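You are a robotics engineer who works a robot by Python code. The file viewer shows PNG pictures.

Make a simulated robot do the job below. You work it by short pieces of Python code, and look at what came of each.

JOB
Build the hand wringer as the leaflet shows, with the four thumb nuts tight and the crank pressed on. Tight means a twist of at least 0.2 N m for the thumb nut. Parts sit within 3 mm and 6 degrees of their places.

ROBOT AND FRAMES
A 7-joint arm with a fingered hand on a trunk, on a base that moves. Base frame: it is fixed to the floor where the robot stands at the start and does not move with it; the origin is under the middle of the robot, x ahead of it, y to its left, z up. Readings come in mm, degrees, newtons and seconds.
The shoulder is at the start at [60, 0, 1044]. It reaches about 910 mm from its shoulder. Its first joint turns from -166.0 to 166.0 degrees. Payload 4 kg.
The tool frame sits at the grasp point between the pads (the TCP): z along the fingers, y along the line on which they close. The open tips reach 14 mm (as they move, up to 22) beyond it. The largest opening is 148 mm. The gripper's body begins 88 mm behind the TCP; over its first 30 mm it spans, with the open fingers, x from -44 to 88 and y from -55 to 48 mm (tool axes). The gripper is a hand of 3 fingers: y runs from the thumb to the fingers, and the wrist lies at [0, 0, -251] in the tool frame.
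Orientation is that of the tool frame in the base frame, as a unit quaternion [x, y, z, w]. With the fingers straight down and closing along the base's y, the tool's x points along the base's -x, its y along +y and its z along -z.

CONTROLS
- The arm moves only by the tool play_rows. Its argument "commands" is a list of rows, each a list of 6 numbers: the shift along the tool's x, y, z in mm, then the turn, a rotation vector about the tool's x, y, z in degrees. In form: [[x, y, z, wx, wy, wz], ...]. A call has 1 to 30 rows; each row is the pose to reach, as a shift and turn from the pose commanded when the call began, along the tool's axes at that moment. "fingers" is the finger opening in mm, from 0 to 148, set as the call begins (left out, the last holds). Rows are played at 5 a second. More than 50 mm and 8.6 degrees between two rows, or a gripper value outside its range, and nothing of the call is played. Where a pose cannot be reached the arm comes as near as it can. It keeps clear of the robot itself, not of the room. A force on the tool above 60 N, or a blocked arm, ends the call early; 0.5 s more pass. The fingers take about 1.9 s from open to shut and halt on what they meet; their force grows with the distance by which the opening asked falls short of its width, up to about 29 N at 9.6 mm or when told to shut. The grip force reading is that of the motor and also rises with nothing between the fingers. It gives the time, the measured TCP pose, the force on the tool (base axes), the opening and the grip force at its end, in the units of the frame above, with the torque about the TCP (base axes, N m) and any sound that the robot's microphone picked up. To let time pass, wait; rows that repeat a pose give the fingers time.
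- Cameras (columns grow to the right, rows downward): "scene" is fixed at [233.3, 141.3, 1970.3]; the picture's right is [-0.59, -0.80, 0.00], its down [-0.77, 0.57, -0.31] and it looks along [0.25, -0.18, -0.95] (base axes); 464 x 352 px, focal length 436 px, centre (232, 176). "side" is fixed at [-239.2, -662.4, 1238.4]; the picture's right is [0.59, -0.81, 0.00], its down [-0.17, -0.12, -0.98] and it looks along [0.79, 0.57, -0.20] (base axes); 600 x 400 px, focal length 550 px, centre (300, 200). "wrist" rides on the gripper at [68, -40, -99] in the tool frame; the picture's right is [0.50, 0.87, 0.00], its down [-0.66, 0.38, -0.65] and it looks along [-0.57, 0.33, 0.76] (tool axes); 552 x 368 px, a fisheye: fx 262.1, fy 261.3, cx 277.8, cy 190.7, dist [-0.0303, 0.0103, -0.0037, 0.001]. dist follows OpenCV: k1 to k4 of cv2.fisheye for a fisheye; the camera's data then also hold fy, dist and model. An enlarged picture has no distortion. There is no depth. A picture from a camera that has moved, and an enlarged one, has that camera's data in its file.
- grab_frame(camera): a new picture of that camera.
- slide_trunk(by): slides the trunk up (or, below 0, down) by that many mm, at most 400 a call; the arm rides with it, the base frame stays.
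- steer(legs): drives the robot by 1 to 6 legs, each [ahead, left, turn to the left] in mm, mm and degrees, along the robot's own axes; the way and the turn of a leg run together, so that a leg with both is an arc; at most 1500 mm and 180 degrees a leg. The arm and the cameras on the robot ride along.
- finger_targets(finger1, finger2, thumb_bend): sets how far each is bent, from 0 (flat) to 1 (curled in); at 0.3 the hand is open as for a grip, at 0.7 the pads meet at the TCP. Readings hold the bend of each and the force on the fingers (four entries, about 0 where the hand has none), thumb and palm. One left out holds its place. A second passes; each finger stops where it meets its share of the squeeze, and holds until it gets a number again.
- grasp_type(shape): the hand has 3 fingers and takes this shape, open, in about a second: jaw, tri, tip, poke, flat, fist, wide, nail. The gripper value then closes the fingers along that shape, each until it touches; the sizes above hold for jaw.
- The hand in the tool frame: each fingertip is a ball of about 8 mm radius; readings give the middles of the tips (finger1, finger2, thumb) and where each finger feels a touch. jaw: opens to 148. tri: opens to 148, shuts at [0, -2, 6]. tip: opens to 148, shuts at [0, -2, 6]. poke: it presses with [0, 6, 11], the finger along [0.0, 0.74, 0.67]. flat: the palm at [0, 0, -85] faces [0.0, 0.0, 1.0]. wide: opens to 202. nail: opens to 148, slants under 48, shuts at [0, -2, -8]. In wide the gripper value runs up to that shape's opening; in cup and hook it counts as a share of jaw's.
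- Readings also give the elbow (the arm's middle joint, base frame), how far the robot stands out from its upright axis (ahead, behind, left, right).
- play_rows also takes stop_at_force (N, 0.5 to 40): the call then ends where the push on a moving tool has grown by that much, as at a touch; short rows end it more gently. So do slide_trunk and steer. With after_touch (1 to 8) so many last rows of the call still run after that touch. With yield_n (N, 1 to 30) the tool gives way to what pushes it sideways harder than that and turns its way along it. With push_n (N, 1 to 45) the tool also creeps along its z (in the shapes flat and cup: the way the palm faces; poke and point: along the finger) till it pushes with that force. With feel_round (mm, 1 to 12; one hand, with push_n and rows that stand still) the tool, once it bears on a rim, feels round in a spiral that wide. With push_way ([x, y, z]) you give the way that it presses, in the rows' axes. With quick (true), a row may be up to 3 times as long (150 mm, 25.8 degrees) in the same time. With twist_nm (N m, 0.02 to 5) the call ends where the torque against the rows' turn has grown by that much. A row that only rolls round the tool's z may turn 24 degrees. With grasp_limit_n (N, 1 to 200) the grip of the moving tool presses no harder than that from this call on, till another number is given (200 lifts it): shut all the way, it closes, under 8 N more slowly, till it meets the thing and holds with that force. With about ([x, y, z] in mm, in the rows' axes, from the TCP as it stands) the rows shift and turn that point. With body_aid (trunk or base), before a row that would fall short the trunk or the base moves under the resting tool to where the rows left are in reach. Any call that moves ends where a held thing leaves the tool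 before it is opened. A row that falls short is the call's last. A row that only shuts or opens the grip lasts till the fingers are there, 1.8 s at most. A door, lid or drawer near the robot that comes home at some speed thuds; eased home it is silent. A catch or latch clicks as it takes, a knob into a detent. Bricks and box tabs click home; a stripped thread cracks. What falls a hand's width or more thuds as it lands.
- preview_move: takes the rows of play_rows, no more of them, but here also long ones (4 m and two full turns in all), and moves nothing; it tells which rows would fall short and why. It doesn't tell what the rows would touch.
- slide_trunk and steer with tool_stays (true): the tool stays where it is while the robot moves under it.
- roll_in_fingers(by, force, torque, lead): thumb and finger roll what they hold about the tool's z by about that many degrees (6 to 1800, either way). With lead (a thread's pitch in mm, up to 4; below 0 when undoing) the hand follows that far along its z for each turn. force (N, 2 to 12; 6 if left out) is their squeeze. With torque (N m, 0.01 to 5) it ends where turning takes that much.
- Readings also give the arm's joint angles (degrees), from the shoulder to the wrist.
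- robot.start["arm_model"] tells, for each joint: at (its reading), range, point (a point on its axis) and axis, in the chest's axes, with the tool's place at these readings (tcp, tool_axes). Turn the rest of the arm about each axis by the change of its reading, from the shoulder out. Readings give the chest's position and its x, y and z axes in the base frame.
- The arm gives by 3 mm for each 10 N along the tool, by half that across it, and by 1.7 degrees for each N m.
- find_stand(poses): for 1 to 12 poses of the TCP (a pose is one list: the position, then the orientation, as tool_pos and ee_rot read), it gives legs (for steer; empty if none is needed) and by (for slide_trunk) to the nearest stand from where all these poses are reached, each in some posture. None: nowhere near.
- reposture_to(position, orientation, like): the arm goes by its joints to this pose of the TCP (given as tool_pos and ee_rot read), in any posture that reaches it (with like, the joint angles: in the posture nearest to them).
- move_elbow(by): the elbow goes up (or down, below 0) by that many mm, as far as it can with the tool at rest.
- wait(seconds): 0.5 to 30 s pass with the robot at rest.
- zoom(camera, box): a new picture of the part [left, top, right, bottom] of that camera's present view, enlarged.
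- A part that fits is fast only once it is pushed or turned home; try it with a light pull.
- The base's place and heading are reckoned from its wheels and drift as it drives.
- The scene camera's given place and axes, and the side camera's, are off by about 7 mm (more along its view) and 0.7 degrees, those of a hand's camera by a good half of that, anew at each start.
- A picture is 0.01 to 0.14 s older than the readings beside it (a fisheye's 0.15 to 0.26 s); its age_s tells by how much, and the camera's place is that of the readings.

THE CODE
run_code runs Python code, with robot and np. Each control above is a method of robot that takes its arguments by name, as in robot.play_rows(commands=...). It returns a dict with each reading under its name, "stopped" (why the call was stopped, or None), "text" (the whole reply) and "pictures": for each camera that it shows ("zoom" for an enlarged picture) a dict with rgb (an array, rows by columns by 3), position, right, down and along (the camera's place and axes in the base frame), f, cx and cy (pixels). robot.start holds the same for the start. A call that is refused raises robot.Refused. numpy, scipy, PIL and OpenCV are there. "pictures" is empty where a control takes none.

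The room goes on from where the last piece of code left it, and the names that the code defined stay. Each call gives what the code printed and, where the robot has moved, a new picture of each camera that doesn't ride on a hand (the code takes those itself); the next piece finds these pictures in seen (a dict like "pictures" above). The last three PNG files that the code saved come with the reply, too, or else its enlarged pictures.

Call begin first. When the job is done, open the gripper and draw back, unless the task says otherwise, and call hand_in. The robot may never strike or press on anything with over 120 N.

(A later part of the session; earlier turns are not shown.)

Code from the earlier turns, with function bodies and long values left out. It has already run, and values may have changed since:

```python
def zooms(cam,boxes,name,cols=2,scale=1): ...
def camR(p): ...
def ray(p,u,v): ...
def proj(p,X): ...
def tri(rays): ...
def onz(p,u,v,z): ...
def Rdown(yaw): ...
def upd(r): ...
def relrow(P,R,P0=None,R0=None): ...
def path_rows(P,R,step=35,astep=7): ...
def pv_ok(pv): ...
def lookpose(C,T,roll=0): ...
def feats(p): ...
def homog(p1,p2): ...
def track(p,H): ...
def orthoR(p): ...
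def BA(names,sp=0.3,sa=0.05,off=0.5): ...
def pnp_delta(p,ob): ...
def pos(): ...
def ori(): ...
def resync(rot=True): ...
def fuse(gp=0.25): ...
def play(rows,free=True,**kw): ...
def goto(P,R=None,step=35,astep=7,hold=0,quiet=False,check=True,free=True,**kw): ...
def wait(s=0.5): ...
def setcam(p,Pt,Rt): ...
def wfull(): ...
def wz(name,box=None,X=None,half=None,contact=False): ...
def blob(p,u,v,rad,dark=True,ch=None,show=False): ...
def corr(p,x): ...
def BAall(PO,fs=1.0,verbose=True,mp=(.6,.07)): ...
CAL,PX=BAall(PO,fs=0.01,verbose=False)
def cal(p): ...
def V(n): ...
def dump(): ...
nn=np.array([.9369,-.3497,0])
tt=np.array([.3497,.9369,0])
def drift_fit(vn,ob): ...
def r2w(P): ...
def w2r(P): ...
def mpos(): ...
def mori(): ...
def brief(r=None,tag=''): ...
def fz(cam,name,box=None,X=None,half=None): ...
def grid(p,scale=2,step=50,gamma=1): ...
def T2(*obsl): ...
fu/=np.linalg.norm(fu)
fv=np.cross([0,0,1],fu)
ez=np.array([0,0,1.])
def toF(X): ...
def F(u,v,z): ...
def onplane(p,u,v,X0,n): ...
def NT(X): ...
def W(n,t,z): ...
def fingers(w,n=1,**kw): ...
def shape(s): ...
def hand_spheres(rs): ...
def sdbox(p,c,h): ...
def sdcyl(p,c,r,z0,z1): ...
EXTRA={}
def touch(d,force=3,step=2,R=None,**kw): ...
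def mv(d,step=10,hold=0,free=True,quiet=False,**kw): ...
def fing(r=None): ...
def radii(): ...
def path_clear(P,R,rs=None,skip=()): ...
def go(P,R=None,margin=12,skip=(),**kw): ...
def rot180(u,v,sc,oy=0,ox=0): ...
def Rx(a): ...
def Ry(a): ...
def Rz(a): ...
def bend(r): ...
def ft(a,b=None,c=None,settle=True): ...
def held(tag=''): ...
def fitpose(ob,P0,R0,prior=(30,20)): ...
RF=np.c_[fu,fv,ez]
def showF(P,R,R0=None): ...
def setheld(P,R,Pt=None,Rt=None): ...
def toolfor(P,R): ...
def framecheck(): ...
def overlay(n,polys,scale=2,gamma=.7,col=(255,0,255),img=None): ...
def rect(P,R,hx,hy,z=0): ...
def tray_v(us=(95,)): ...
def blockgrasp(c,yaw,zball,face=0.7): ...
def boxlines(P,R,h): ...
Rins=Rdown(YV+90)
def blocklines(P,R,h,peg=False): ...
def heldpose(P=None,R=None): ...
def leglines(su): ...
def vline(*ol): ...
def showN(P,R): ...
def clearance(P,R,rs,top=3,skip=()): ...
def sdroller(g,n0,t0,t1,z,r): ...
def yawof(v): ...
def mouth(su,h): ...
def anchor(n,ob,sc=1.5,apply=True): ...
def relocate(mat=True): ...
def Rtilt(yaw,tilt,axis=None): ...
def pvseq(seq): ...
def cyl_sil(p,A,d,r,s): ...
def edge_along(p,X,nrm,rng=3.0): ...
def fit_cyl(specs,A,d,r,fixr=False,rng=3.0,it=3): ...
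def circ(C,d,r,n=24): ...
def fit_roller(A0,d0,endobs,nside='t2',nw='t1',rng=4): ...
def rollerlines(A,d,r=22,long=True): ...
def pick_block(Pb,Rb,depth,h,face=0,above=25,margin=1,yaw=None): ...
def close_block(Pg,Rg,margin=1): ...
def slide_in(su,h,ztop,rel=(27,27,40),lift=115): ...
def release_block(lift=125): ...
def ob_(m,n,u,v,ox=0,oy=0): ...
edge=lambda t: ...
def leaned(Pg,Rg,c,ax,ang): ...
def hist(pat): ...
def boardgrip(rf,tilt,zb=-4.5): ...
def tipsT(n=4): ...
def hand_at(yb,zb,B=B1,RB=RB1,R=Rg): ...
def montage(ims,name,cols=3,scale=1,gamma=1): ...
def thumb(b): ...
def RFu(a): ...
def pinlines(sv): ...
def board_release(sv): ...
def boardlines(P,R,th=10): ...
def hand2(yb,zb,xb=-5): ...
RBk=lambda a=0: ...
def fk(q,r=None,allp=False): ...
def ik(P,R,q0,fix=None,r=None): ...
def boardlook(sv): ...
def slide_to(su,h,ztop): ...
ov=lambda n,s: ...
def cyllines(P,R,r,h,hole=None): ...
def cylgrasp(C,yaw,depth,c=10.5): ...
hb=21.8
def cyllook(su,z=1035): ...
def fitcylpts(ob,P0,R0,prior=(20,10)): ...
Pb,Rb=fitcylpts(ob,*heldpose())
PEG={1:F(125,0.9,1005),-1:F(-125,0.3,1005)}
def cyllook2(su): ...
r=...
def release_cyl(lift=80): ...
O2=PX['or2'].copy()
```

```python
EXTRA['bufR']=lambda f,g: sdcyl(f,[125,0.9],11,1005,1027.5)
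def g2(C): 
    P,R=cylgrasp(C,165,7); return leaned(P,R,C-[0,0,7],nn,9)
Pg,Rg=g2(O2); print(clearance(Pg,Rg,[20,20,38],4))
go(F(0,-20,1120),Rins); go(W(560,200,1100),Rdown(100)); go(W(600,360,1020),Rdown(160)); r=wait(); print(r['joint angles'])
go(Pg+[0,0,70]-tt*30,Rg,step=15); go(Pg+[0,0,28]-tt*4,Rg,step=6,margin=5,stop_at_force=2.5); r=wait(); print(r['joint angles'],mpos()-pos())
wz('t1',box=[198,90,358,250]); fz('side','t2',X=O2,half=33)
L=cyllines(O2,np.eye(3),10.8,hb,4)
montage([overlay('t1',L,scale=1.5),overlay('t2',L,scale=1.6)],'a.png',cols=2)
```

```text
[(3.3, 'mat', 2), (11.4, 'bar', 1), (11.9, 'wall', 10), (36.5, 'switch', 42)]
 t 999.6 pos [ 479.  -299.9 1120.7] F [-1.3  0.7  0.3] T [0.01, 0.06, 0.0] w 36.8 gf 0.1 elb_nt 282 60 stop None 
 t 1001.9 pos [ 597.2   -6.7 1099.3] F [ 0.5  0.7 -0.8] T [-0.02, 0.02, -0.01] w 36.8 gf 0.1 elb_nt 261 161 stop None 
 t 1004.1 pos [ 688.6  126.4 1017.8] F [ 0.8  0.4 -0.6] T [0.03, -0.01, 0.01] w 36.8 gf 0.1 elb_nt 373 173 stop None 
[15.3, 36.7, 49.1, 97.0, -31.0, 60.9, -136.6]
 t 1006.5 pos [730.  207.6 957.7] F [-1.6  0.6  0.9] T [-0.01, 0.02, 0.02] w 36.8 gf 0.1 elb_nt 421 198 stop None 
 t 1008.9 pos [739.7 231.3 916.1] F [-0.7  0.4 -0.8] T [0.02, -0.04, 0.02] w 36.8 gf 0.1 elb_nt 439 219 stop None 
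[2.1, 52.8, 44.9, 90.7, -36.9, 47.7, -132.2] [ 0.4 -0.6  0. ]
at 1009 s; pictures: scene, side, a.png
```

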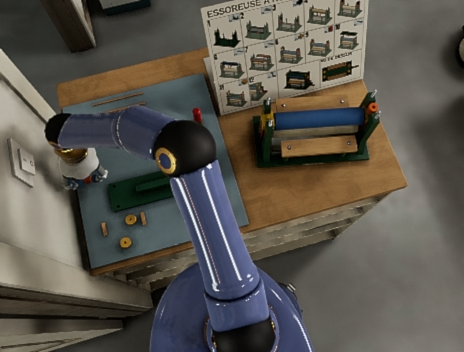

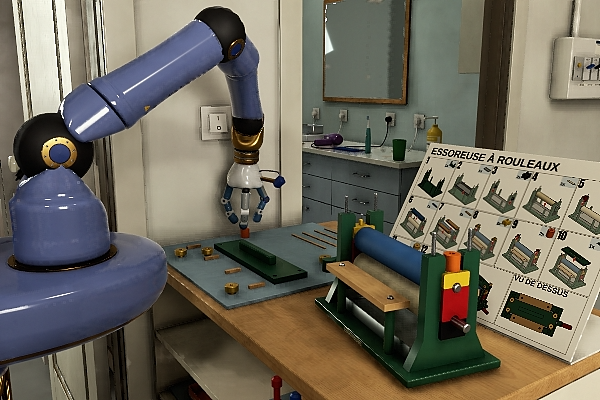

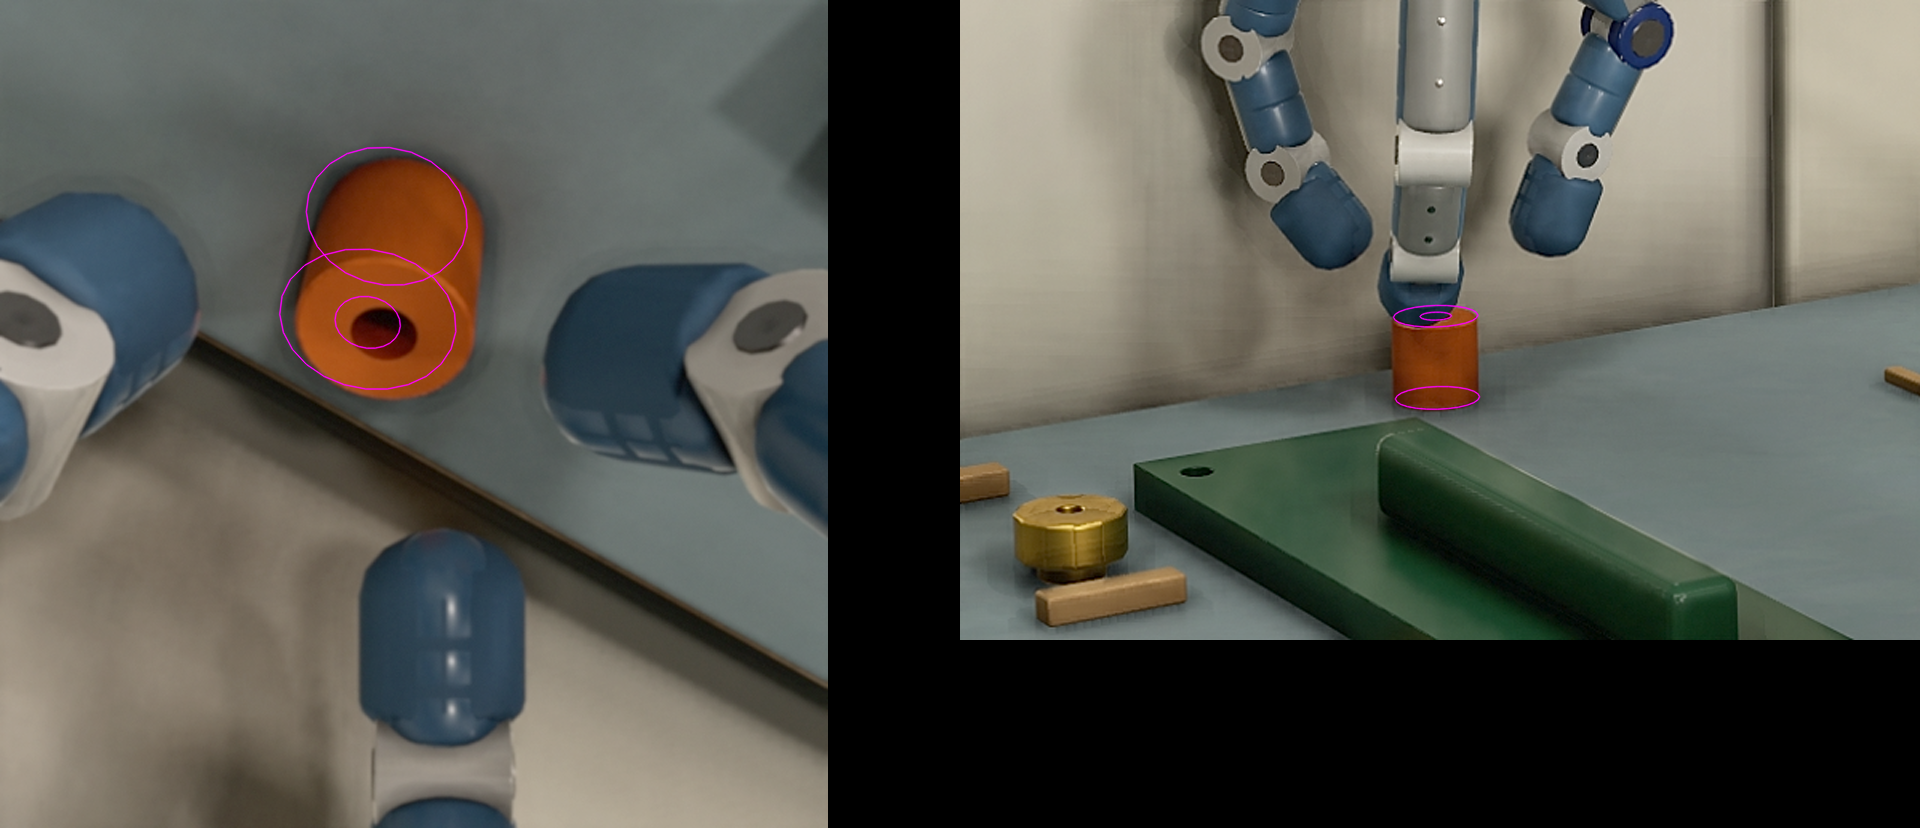

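```python
C=onz(V('t1'),384/1.5,333/1.5,889.3); print(C-O2)
Pg,Rg=g2(C+[0,0,0.5])
r=go(Pg,Rg,step=3,margin=1,stop_at_force=2.5); fing(r)
if r['stopped']: raise RuntimeError('touch')
r=ft(bend(14),bend(14),bend(33)); fing(r)
r=ft(bend(9),bend(9),bend(26)); fing(r)
setheld(C+Rg[:,1]*0.3,Rdown(165)@np.c_[[0,-1,0],[-1,0,0],[0,0,-1.]])
r=mv([0,0,10]-tt*2,step=2,hold=2,free=False); r=wait(); fing(r); held()
go(pos()+[0,0,60]-tt*40,step=10,margin=5); go(W(600,330,1040),Rdown(140)); held(); go(W(580,130,1110),Rins); held()
go(*toolfor(F(-125,0,1100),RF),margin=8); held()
go(*toolfor(F(-125,0,1052),RF),margin=3,step=6,stop_at_force=2.5); r=wait(); held(); fing(r)
cyllook(-1)
```

```text
[-2.3  0.9  0. ]
 t 1011.8 pos [738.5 236.1 888.7] F [ 0.  -0.6 -0.5] T [0.05, 0.04, 0.0] w 36.8 gf 0.0 elb_nt 447 224 stop None 
   w 36.8 gf 0.0 ff [0.0, 0.0, 0.1, 0.0, 0.0, 0.0] tips [[18.4, 11.1, 5.8], [-17.5, 10.8, 6.1], [0.4, -38.0, 5.6]] touch None F [0.0, -0.6, -0.5]
   w 27.7 gf 0.0 ff [0.0, 0.1, 0.0, 0.0, 0.0, 0.0] tips [[12.2, 6.8, 6.1], [-12.0, 7.3, 5.6], [0.8, -34.1, 6.8]] touch None F [-0.02, 0.02, -0.34]
   w 18.3 gf 4.0 ff [2.3, 2.7, 0.0, 0.0, 3.5, 0.0] tips [[9.1, 4.9, 7.0], [-8.2, 5.1, 6.7], [0.3, -27.6, 6.3]] touch [[5.9, -1.1, 7.0], [-5.4, -0.3, 5.7], [-0.8, -21.3, 5.1]] F [-0.55, 0.01, 1.0]
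 t 1016.8 pos [738.4 234.7 897.7] F [-0.4  0.6 -0.7] T [-0.03, 0.0, 0.01] w 18.4 gf 3.4 elb_nt 444 226 stop None 
   w 18.4 gf 3.4 ff [1.9, 2.5, 0.0, 0.0, 3.4, 0.0] tips [[9.1, 4.9, 7.0], [-8.2, 5.1, 6.7], [0.3, -27.6, 6.3]] touch [[6.4, -1.5, 7.0], [-5.2, 0.1, 6.0], [-0.6, -20.6, 5.4]] F [0.57, 0.07, 0.03]
 t 1019.4 pos [722.7 196.7 958.1] F [-0.5  0.3  0.3] T [0.0, 0.01, 0.01] w 18.3 gf 4.2 elb_nt 417 187 stop None 
 t 1020.6 pos [ 675.7  100.6 1040. ] F [-0.1 -0.7 -0.2] T [0.02, 0.01, 0.0] w 18.3 gf 4.3 elb_nt 348 170 stop None 
 t 1023.4 pos [ 589.   -79.3 1111.8] F [ 0.   0.8 -0.6] T [0.02, 0.0, 0.01] w 18.2 gf 3.8 elb_nt 272 148 stop None 
 t 1024.7 pos [ 569.6 -193.9 1098.6] F [ 0.4  0.1 -0.7] T [-0.01, 0.01, -0.01] w 18.2 gf 4.0 elb_nt 270 123 stop None 
 t 1027.1 pos [ 567.1 -196.1 1051.2] F [-0.7  0.  -0.2] T [-0.03, 0.01, -0.01] w 18.2 gf 4.0 elb_nt 281 111 stop None 
   w 18.2 gf 3.5 ff [1.9, 2.2, 0.0, 0.1, 3.4, 0.0] tips [[9.1, 4.9, 7.0], [-8.2, 5.1, 6.7], [0.3, -27.6, 6.3]] touch [[6.2, -0.9, 6.7], [-4.7, 0.3, 5.5], [-0.6, -21.4, 6.6]] F [0.11, -0.35, -0.26]
at 1028 s; pictures: scene, side, a.png
```

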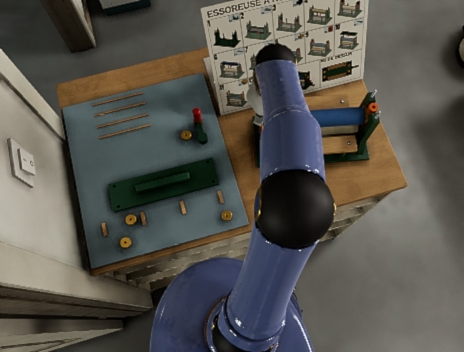

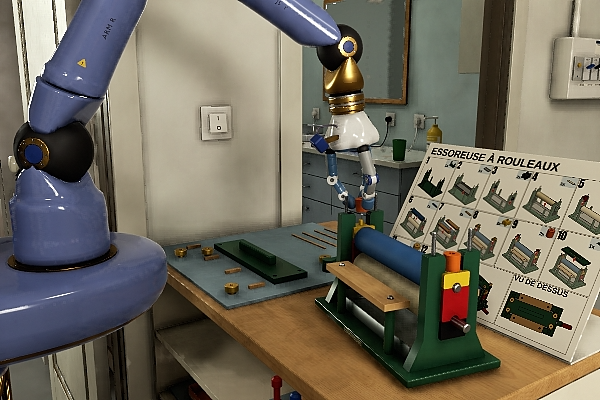

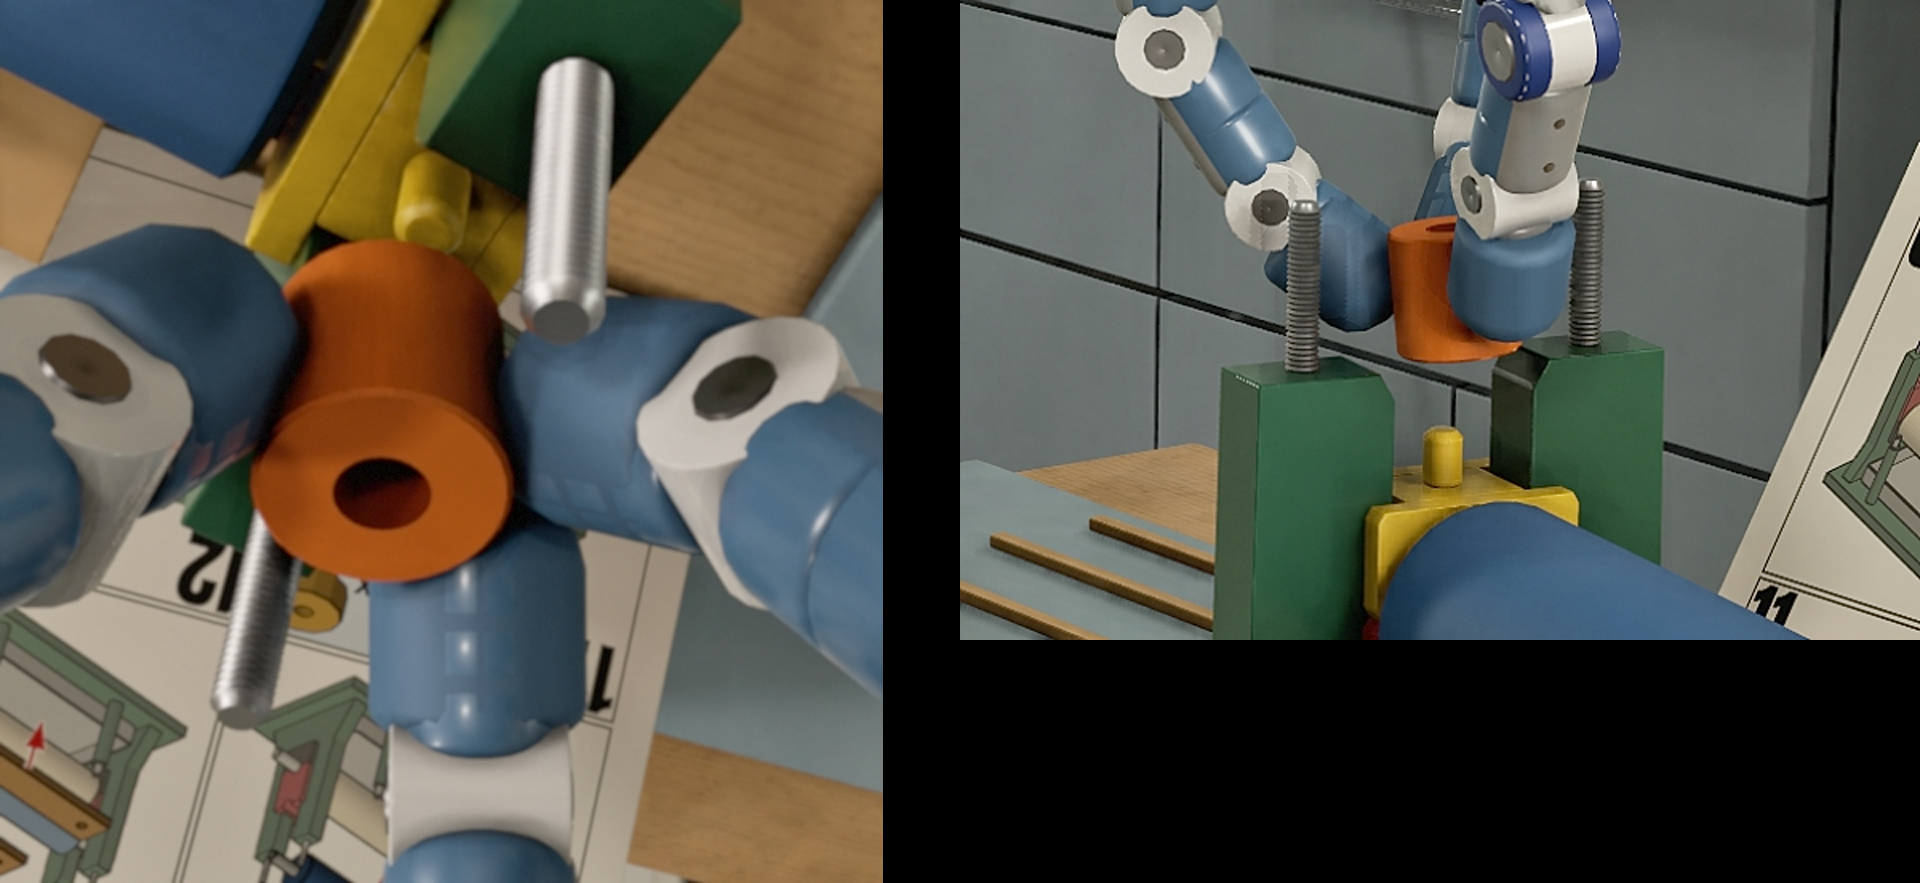

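```python
anchor('t1',[(F(-125,-28,1058.3),563,319),(F(-125,28,1058.3),240,715),(F(-133,-40,1028.2),741,20)],sc=1.6)
ob=[('pt',0,0,'t1',383,493,1.6)]+[('rim',4,0,'t2',u-960,v,1.6) for u,v in((1427,229),(1445,232))]+[('rim',10.8,-hb,'t1',u,v,1.6) for u,v in((390,239),(320,262),(470,270))]+[('sil',10.8,0,'t2',u-960,v,1.6) for u,v in((1390,245),(1397,345))]+[('rim',10.8,-hb,'t2',u-960,v,1.6) for u,v in((1415,360),(1455,361),(1505,353))]+[('rim',10.8,0,'t2',u-960,v,1.6) for u,v in((1420,220),(1400,242))]
Pb,Rb=fitcylpts(ob,*heldpose()); showF(Pb,Rb); print(toF(Pb-Rb[:,2]*hb))
X,e=T2(('t2',1443-960,429,1.6),('t1',421,226,1.6)); print('peg',toF(X),e)
setheld(Pb,Rb); print(clearance(*toolfor(PEG[-1]+[0,0,hb],RF),radii(),4))
r=go(*toolfor(PEG[-1]+[0,0,hb+12.5],RF),step=2,astep=1,margin=0,stop_at_force=2,free=False); r=wait(); fing(r)
cyllook2(-1)
```

```text
view shift (u,v,z) [0.1 0.1 0.6] res [0.1 0.3 0.3]
  res [ 0.   0.1 -0.  -0.1 -0.1  0.2 -0.2  0.1 -0.3  0.  -0.3 -0.2 -0.2 -0.1  0.4]
  in frame [-125.2    0.7 1051.6] turn about u,v,z [5.32, -3.23, -0.01]
[-124.     2.7 1029.9]
peg [-124.1   -0.3 1015.4] [0.2, 0.2]
[(0.3, 'leg-1-1', 2), (0.9, 'leg-1+1', 12), (5.1, 'blueF', 22), (7.6, 'yelF', 22)]
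 t 1029.4 pos [ 567.2 -194.7 1038.7] F [-0.6 -1.   0.3] T [-0.03, 0.02, 0.01] w 18.2 gf 4.3 elb_nt 299 93 stop None 
   w 18.2 gf 3.3 ff [1.8, 2.3, 0.0, 0.0, 3.5, 0.0] tips [[9.1, 4.9, 7.0], [-8.2, 5.1, 6.7], [0.3, -27.6, 6.3]] touch [[6.0, -1.7, 6.3], [-5.3, 0.5, 5.3], [-1.2, -21.5, 6.6]] F [0.09, 0.19, -0.09]
at 1030 s; pictures: scene, side, a.png
```

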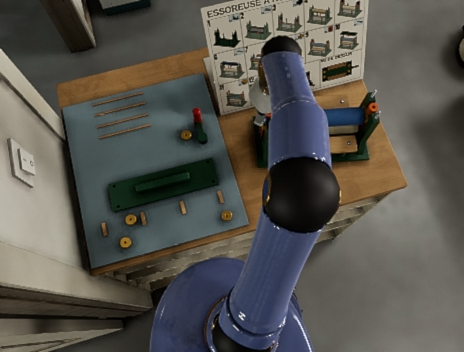

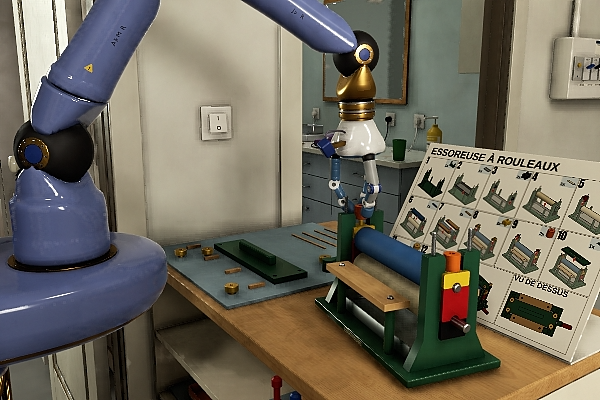

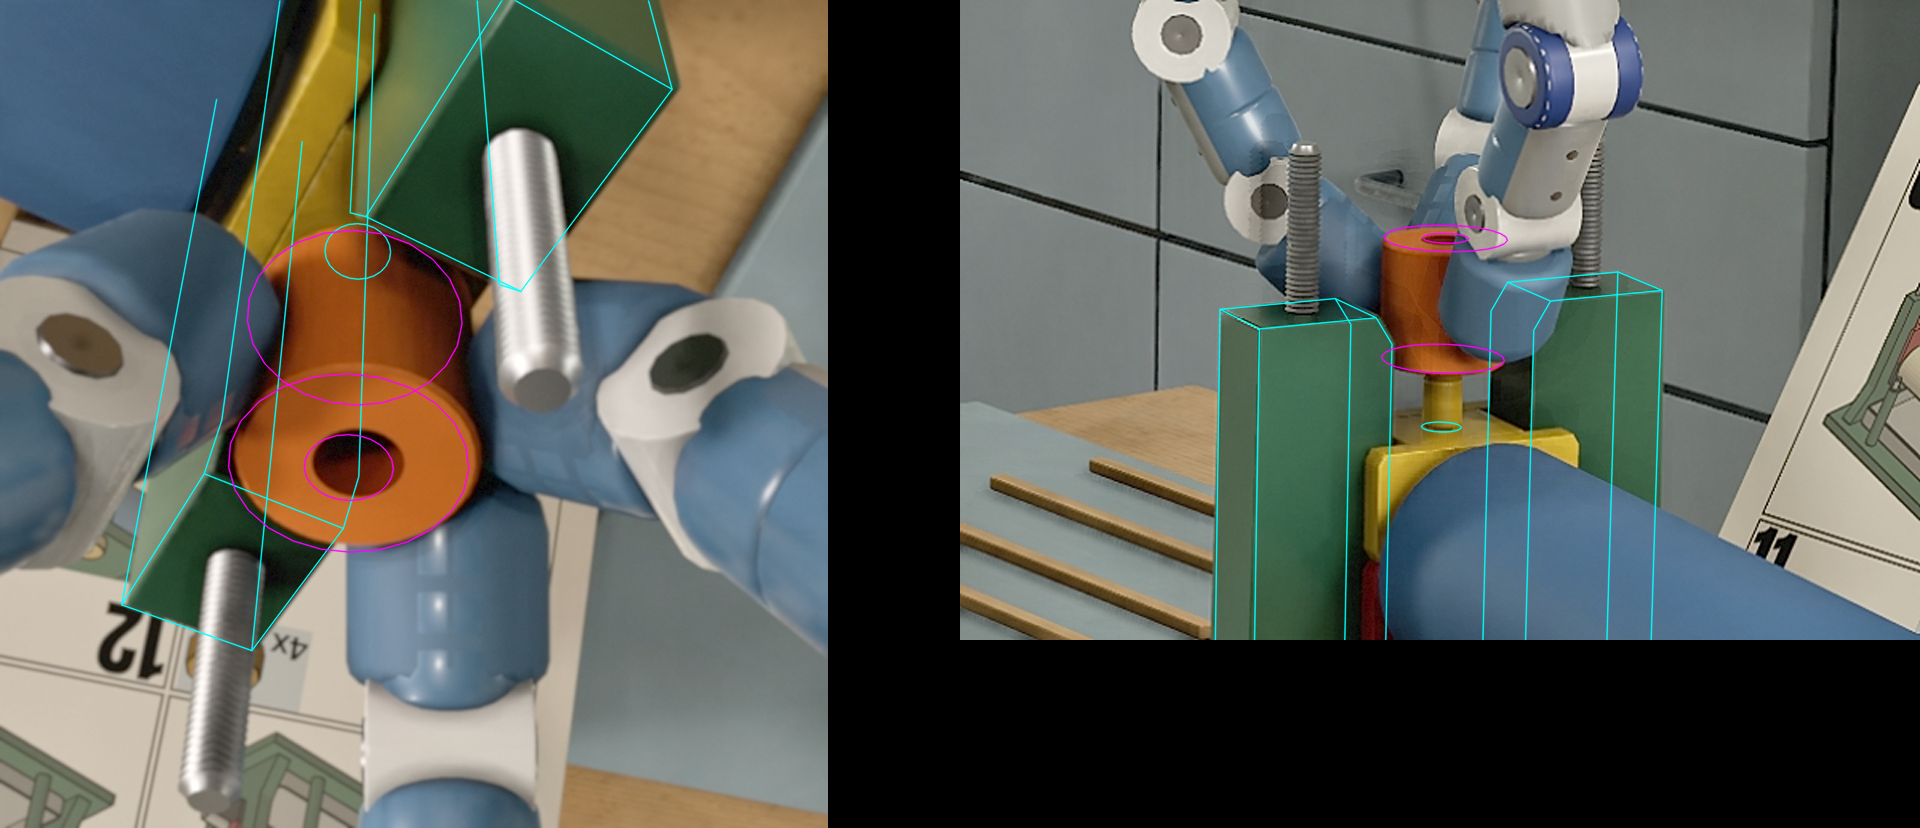

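```python
r=go(*toolfor(PEG[-1]+0.2*fu+0.2*fv+[0,0,hb+1],RF),step=.8,margin=-1,stop_at_force=2,free=False); s_=r['stopped']; r=wait(); fing(r); print(toF(heldpose()[0]))
if not s_ and abs(r['mean force'][2])<1:
    r=touch([0,0,-3],force=2,step=.4); r=wait(); fing(r); print(toF(heldpose()[0]))
cyllook2(-1)
```

```text
t 1033.3 pos [ 566.5 -195.1 1027.6] F [ 0.  -0.4  0. ] T [0.01, 0.0, 0.02] w 18.2 gf 3.6 elb_nt 303 91 stop None 
   w 18.2 gf 3.6 ff [1.9, 2.2, 0.0, 0.0, 3.5, 0.0] tips [[9.1, 4.9, 7.0], [-8.2, 5.1, 6.7], [0.3, -27.6, 6.3]] touch [[5.4, -0.7, 6.6], [-5.2, 0.9, 6.3], [-2.0, -20.3, 6.3]] F [-0.09, -0.15, 0.21]
[-124.8    0.5 1027.8]
 t 1035.3 pos [ 566.2 -195.2 1027.7] F [-0.1  0.4  2.2] T [0.01, 0.0, 0.01] w 18.0 gf 4.7 elb_nt 304 94 stop stopped in row 5: the force on the tool changed by as much as was asked; the commanded pose now lies on the row's line, as far along as the tool got {'stopped in row 5': "the force on the tool changed by as much as was asked; the commanded pose now lies on the row's line, as far along as the tool got"}
   w 18.0 gf 4.6 ff [2.0, 2.7, 0.0, 0.1, 3.7, 0.1] tips [[9.1, 4.9, 7.0], [-8.2, 5.1, 6.7], [0.0, -25.5, 6.0]] touch [[5.7, -0.7, 7.0], [-5.2, 0.4, 5.9], [-0.3, -21.0, 5.6]] F [0.24, 0.18, 0.81]
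[-124.9    0.1 1027.3]
at 1036 s; pictures: scene, side, a.png
```

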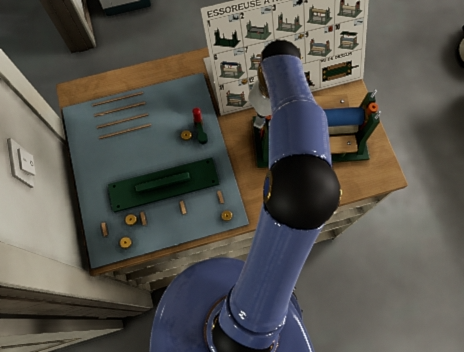

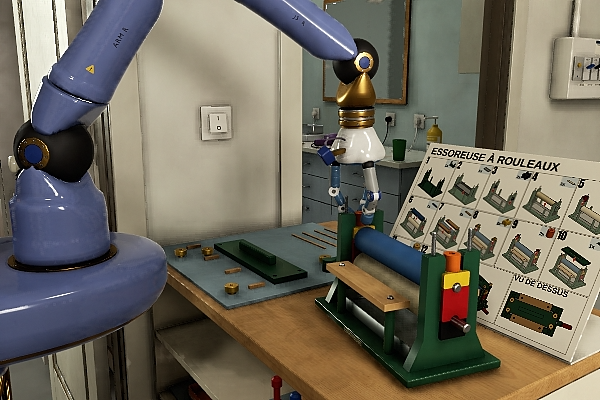

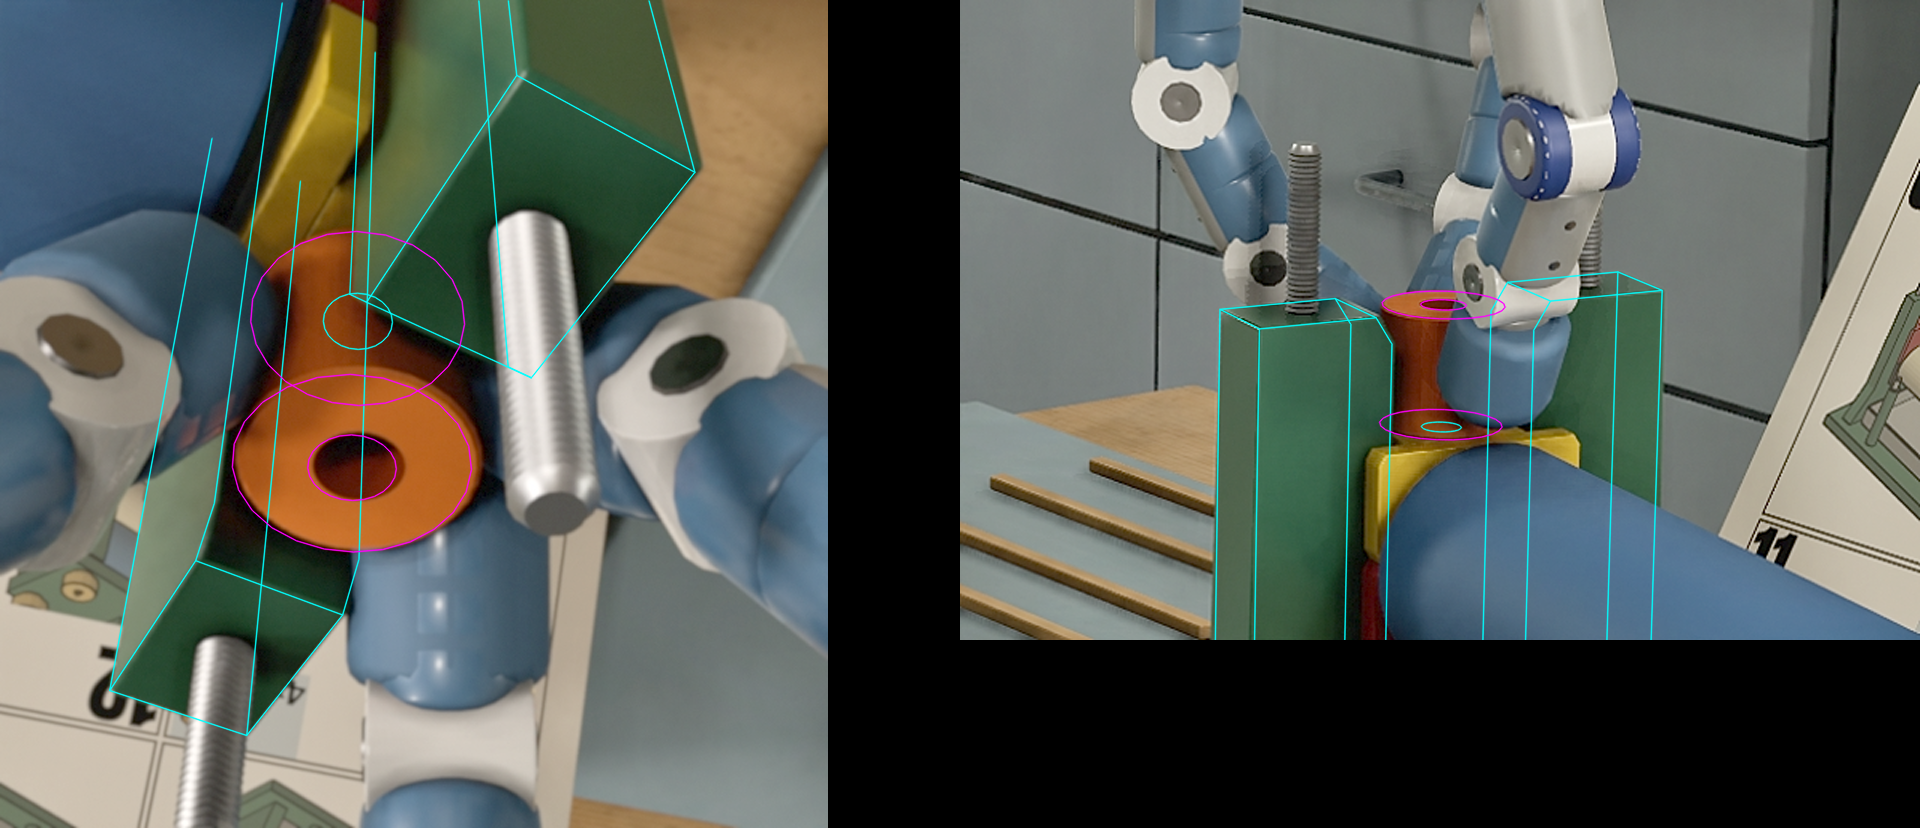

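```python
release_cyl()
EXTRA['bufL']=lambda f,g: sdcyl(f,[-125,0.3],11,1005,1027.5)
fz('side','t4',X=F(-125,0,1015),half=33)
BC=np.mean([PX[k] for k in('barRF','barRB','barLF','barLB')],0); xb=(PX['barRF']+PX['barRB']-PX['barLF']-PX['barLB'])*[1,1,0]; xb/=np.linalg.norm(xb); RBar=np.c_[xb,np.cross(ez,xb),ez]; showN(BC,RBar)
def barlines(P,R): 
    return boxlines(P-R[:,2]*5.5,R,[139,40,5.5])+boxlines(P+R[:,2]*9,R,[70,7,9])+[circ(P+R@[su*125,sv*28,0],R[:,2],4) for su in(-1,1) for sv in(-1,1)]
fz('scene','t3',X=BC,half=55)
go(W(600,130,1110),Rdown(40)); go(W(550,293,1000),Rdown(yawof(RBar[:,1]))); wait()
wz('t1',box=[118,0,438,320]); fz('side','t2',X=BC,half=40)
L=barlines(BC,RBar)
montage([overlay('t1',L,scale=1.5),overlay('t2',L,scale=1.6)],'a.png',cols=2); montage([overlay('t4',cyllines(PEG[-1]+[0,0,hb],RF,10.8,hb,4),scale=1.3)],'b.png',cols=1)
```

```text
w 36.1 gf 0.1 ff [0.0, 0.0, 0.0, 0.0, 0.1, 0.1] tips [[18.1, 10.3, 6.1], [-16.3, 10.3, 6.2], [-0.3, -38.1, 5.9]] touch None F [-0.14, -0.5, -0.33]
 t 1041.4 pos [ 567.  -196.1 1107.3] F [ 0.   0.6 -0.6] T [0.0, -0.02, 0.04] w 36.8 gf 0.1 elb_nt 285 108 stop None 
   w 36.8 gf 0.1 ff [0.1, 0.1, 0.1, 0.1, 0.1, 0.0] tips [[17.1, 10.9, 5.8], [-18.3, 10.9, 5.7], [-0.3, -38.1, 5.9]] touch None F [0.0, 0.6, -0.6]
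  n,t,z [550.8 292.8 879.5] turn [ 0.   0.  -0.4]
 t 1042.6 pos [ 609.   -86.8 1108.4] F [ 0.7 -0.2 -0.7] T [0.01, 0.01, 0.02] w 36.8 gf 0.1 elb_nt 290 150 stop None 
 t 1044.8 pos [ 617.1   83.2 1000.2] F [ 0.4 -0.7  0.4] T [-0.01, 0.04, 0.02] w 36.8 gf 0.0 elb_nt 304 213 stop None
at 1045 s; pictures: scene, side, a.png, b.png
```

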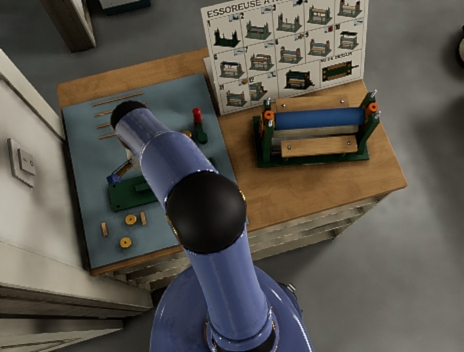

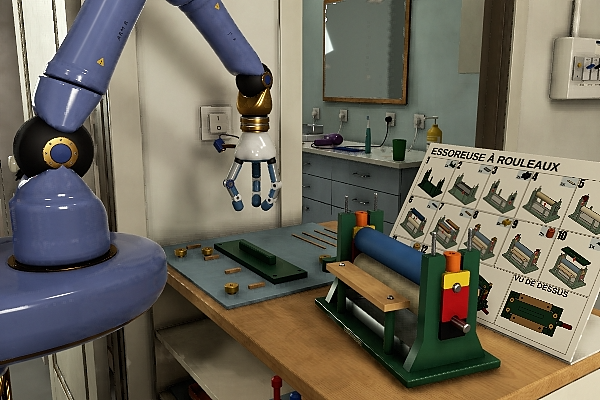

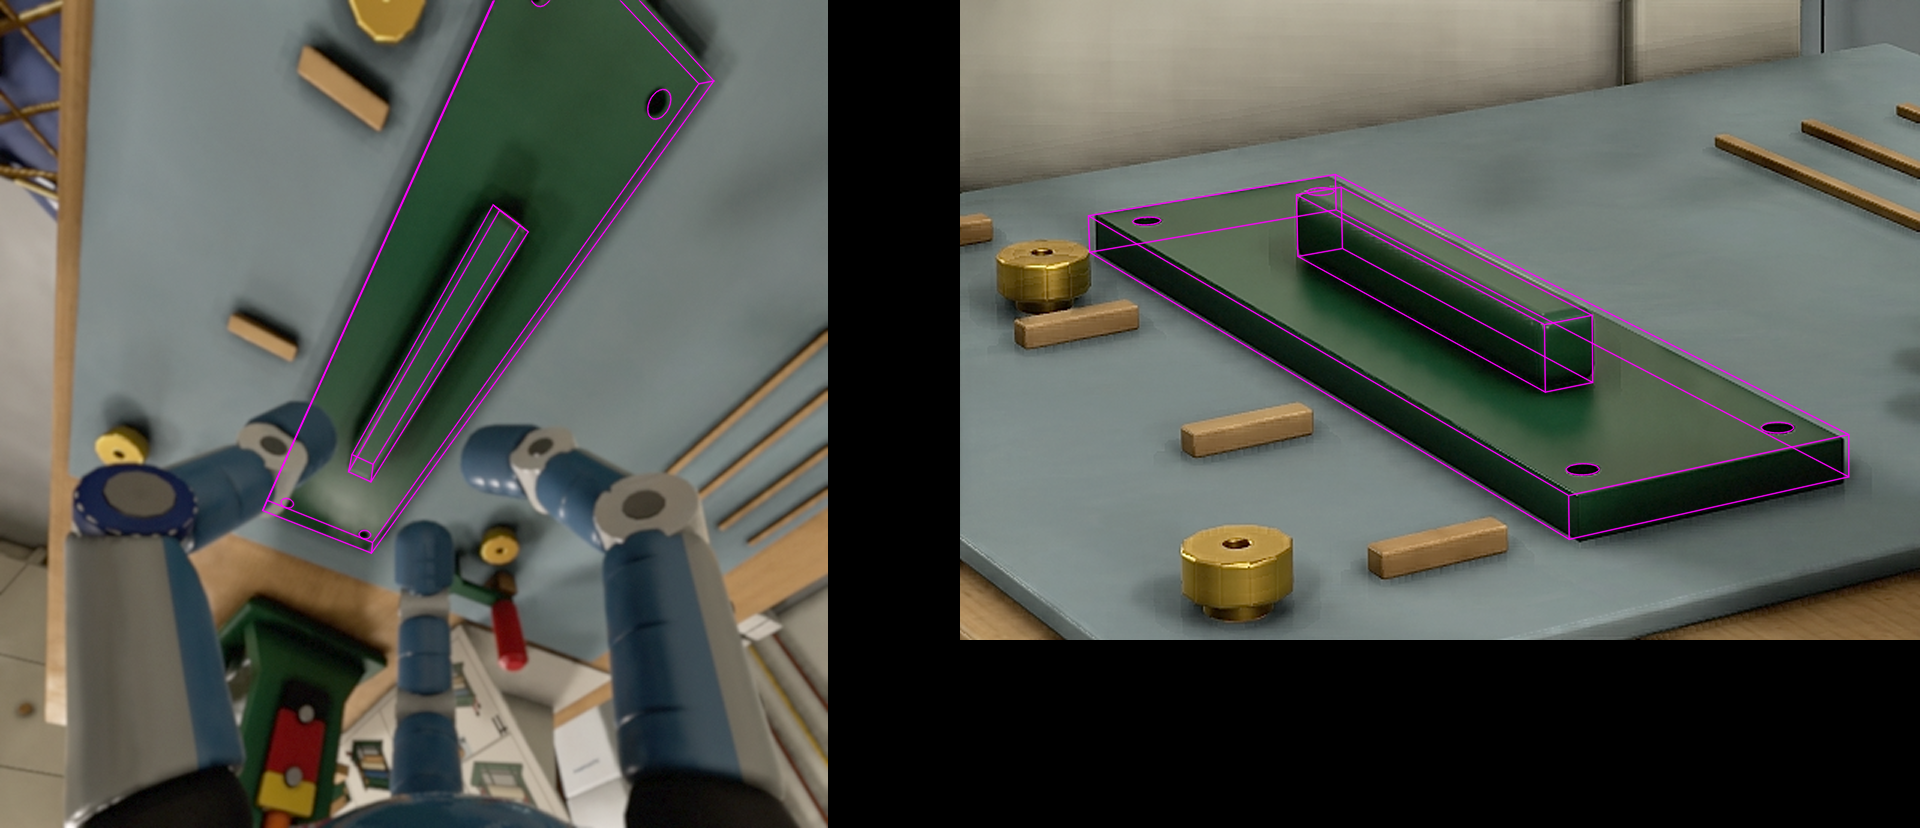

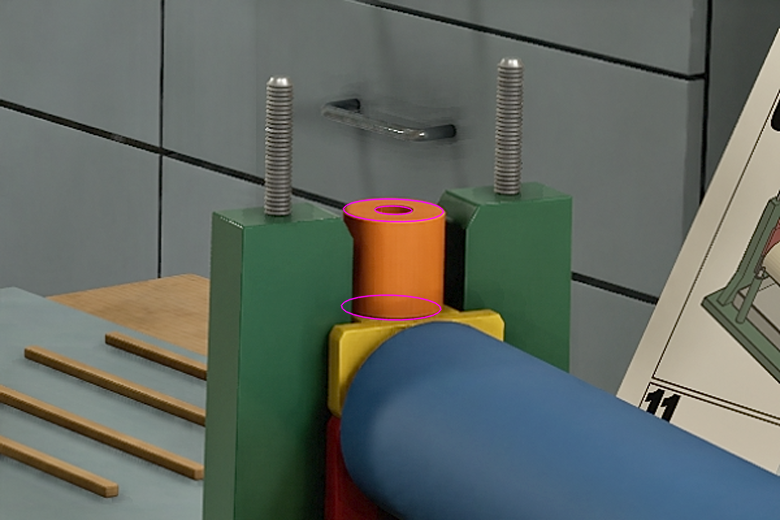

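```python
def barlines(P,R): 
    return boxlines(P-R[:,2]*6,R,[139,39,6])+boxlines(P+R[:,2]*10,R,[70,7,10])+[circ(P+R@[su*125,sv*28,0],R[:,2],3.8) for su in(-1,1) for sv in(-1,1)]
EXTRA.pop('bar')
Rg=Rdown(yawof(RBar[:,1])); Pg=BC+RBar[:,1]*1.0; Pg[2]=899
play([[0]*6],grasp_limit_n=22); r=ft(bend(38),bend(38),bend(23)); fing(r)
go(Pg+[0,0,25],Rg,step=10); wait(); r=go(Pg,Rg,step=3,margin=5,stop_at_force=2.5); fing(r)
if r['stopped']: raise RuntimeError('touch')
r=ft(bend(28),bend(28),bend(17)); fing(r)
r=ft(bend(12),bend(12),0.70); fing(r); print(r['bend'])
setheld(BC,RBar)
r=mv([0,0,7],step=1,hold=3,free=False); r=wait(2); fing(r); brief(r)
wz('t1',box=[118,0,438,320]); fz('side','t2',X=BC,half=40)
L=barlines(*heldpose())
montage([overlay('t1',L,scale=1.5),overlay('t2',L,scale=1.6)],'a.png',cols=2)
```

```text
w 40.0 gf 0.1 ff [0.0, 0.0, 0.0, 0.0, 0.0, 0.0] tips [[34.3, 20.2, 6.2], [-34.2, 19.8, 5.6], [0.2, -23.1, 5.7]] touch None F [-0.21, -0.01, 0.18]
 t 1049.2 pos [618.5  80.9 922.8] F [ 0.1 -0.1 -0.7] T [-0.02, -0.01, 0.01] w 40.0 gf 0.0 elb_nt 351 220 stop None 
 t 1051.9 pos [618.3  79.3 899.8] F [0.8 0.3 0. ] T [0.01, 0.01, 0.02] w 40.0 gf 0.0 elb_nt 365 222 stop None 
   w 40.0 gf 0.0 ff [0.1, 0.1, 0.0, 0.1, 0.0, 0.0] tips [[34.3, 20.2, 6.2], [-34.2, 19.8, 5.6], [0.2, -23.1, 5.7]] touch None F [0.8, 0.3, 0.0]
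   w 26.3 gf 3.1 ff [1.9, 1.7, 0.1, 0.0, 1.9, 0.0] tips [[26.6, 14.0, 6.9], [-25.2, 13.5, 7.5], [0.1, -17.4, 7.8]] touch [[26.9, 8.2, 7.2], [-25.2, 7.3, 7.2], [0.6, -9.9, 7.4]] F [1.14, -1.07, 0.53]
   w 22.8 gf 12.3 ff [4.7, 5.3, 0.0, 0.0, 13.5, 0.0] tips [[24.3, 18.1, 9.9], [-23.4, 17.9, 10.3], [0.3, -10.3, 8.6]] touch [[23.7, 12.8, 9.5], [-22.6, 13.4, 10.3], [0.3, -4.8, 7.8]] F [-3.36, 0.86, 2.38]
[0.57, 0.57, 0.7]
 t 1057.7 pos [618.6  81.1 903.3] F [ 0.9  0.5 -8.5] T [0.05, -0.01, 0.01] w 23.5 gf 10.3 elb_nt 361 224 stop None 
   w 23.5 gf 9.8 ff [5.0, 5.4, 0.1, 0.1, 10.1, 0.0] tips [[25.3, 18.8, 11.4], [-22.7, 19.0, 10.9], [0.3, -10.3, 8.6]] touch [[25.1, 14.4, 9.6], [-23.2, 14.3, 9.7], [0.6, -3.9, 8.0]] F [-0.05, -0.02, -8.04]
 t 1059.7 pos [618.6  81.1 903.2] F [ 0.5  0.  -6.9] T [0.02, 0.05, -0.02] w 23.5 gf 9.8 elb_nt 361 224 stop None
at 1060 s; pictures: scene, side, a.png
```

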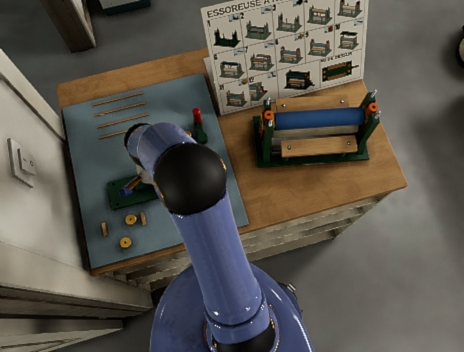

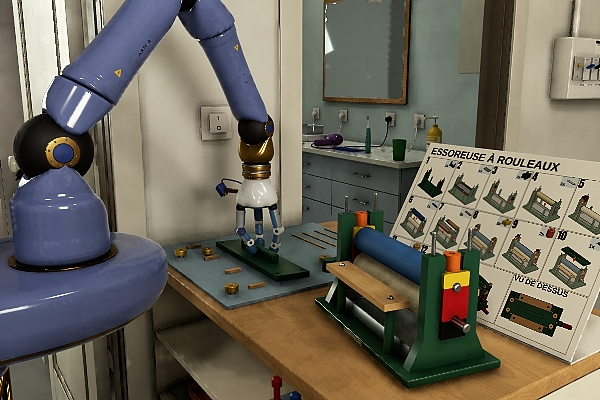

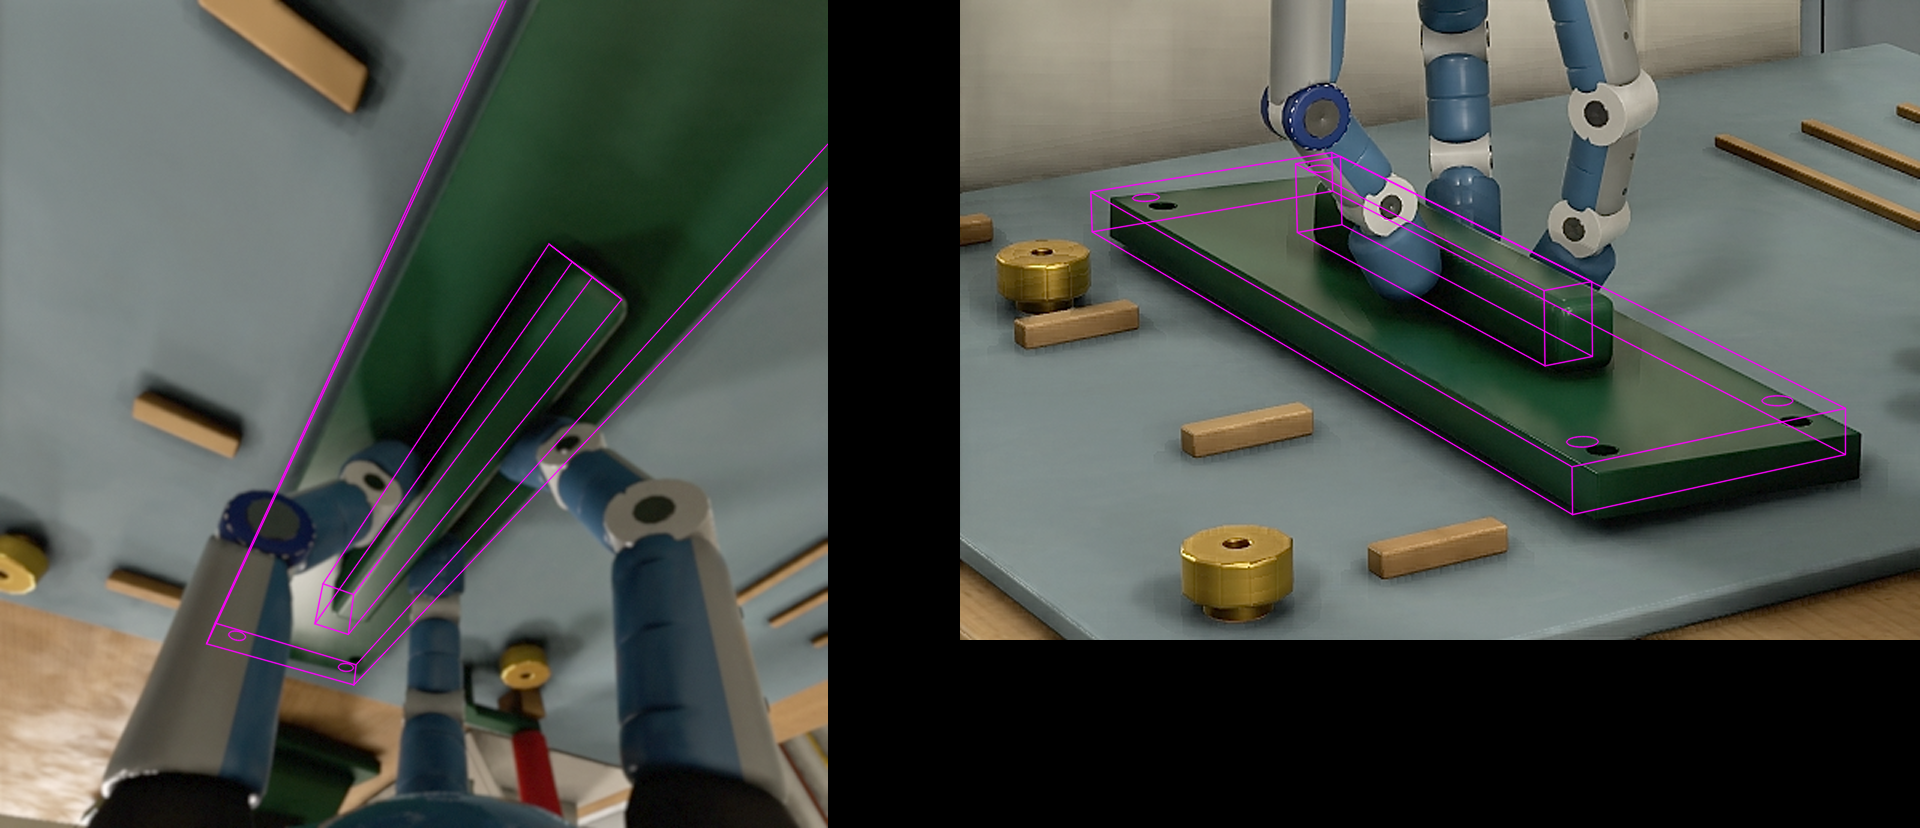

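```python
r=mv([0,0,-7],step=1,hold=1,free=False); r=wait(); fing(r)
r=ft(bend(36),bend(36),bend(22)); fing(r); resync(rot=False)
r=fingers(42); r=wait(); fing(r)
fz('side','t2',X=BC,half=40); fz('scene','t3',X=BC,half=55)
L=barlines(BC+RBar[:,1]*5,RBar)
montage([overlay('t2',L,scale=1.6),overlay('t3',L,scale=2)],'a.png',cols=2); print(NT(pos()))
```

```text
t 1061.6 pos [617.9  80.9 900.8] F [-0.8  0.   4.1] T [-0.07, -0.05, 0.02] w 22.9 gf 11.8 elb_nt 363 223 stop None 
   w 22.9 gf 11.7 ff [5.4, 6.1, 0.1, 0.0, 12.0, 0.0] tips [[25.5, 19.8, 9.6], [-22.9, 20.5, 9.8], [0.5, -9.3, 6.9]] touch [[25.0, 14.0, 9.5], [-23.9, 14.1, 9.1], [-0.3, -3.6, 5.8]] F [-0.66, -0.17, 3.4]
   w 39.3 gf 0.9 ff [0.0, 2.0, 0.0, 0.0, 0.1, 0.0] tips [[28.1, 22.5, 11.1], [-28.2, 22.1, 10.2], [-0.7, -24.6, 7.3]] touch [None, [-32.7, 19.1, 20.1], None] F [0.21, -0.65, 1.17]
   w 42.1 gf 0.0 ff [1.1, 0.7, 0.0, 0.1, 0.1, 0.0] tips [[27.2, 14.4, 6.5], [-26.9, 13.7, 6.7], [0.2, -28.3, 6.4]] touch [[26.2, 7.2, 6.5], [-27.0, 6.3, 7.2], None] F [1.55, -1.24, 0.8]
[550.5 291.9 900.8]
at 1066 s; pictures: scene, side, a.png
```

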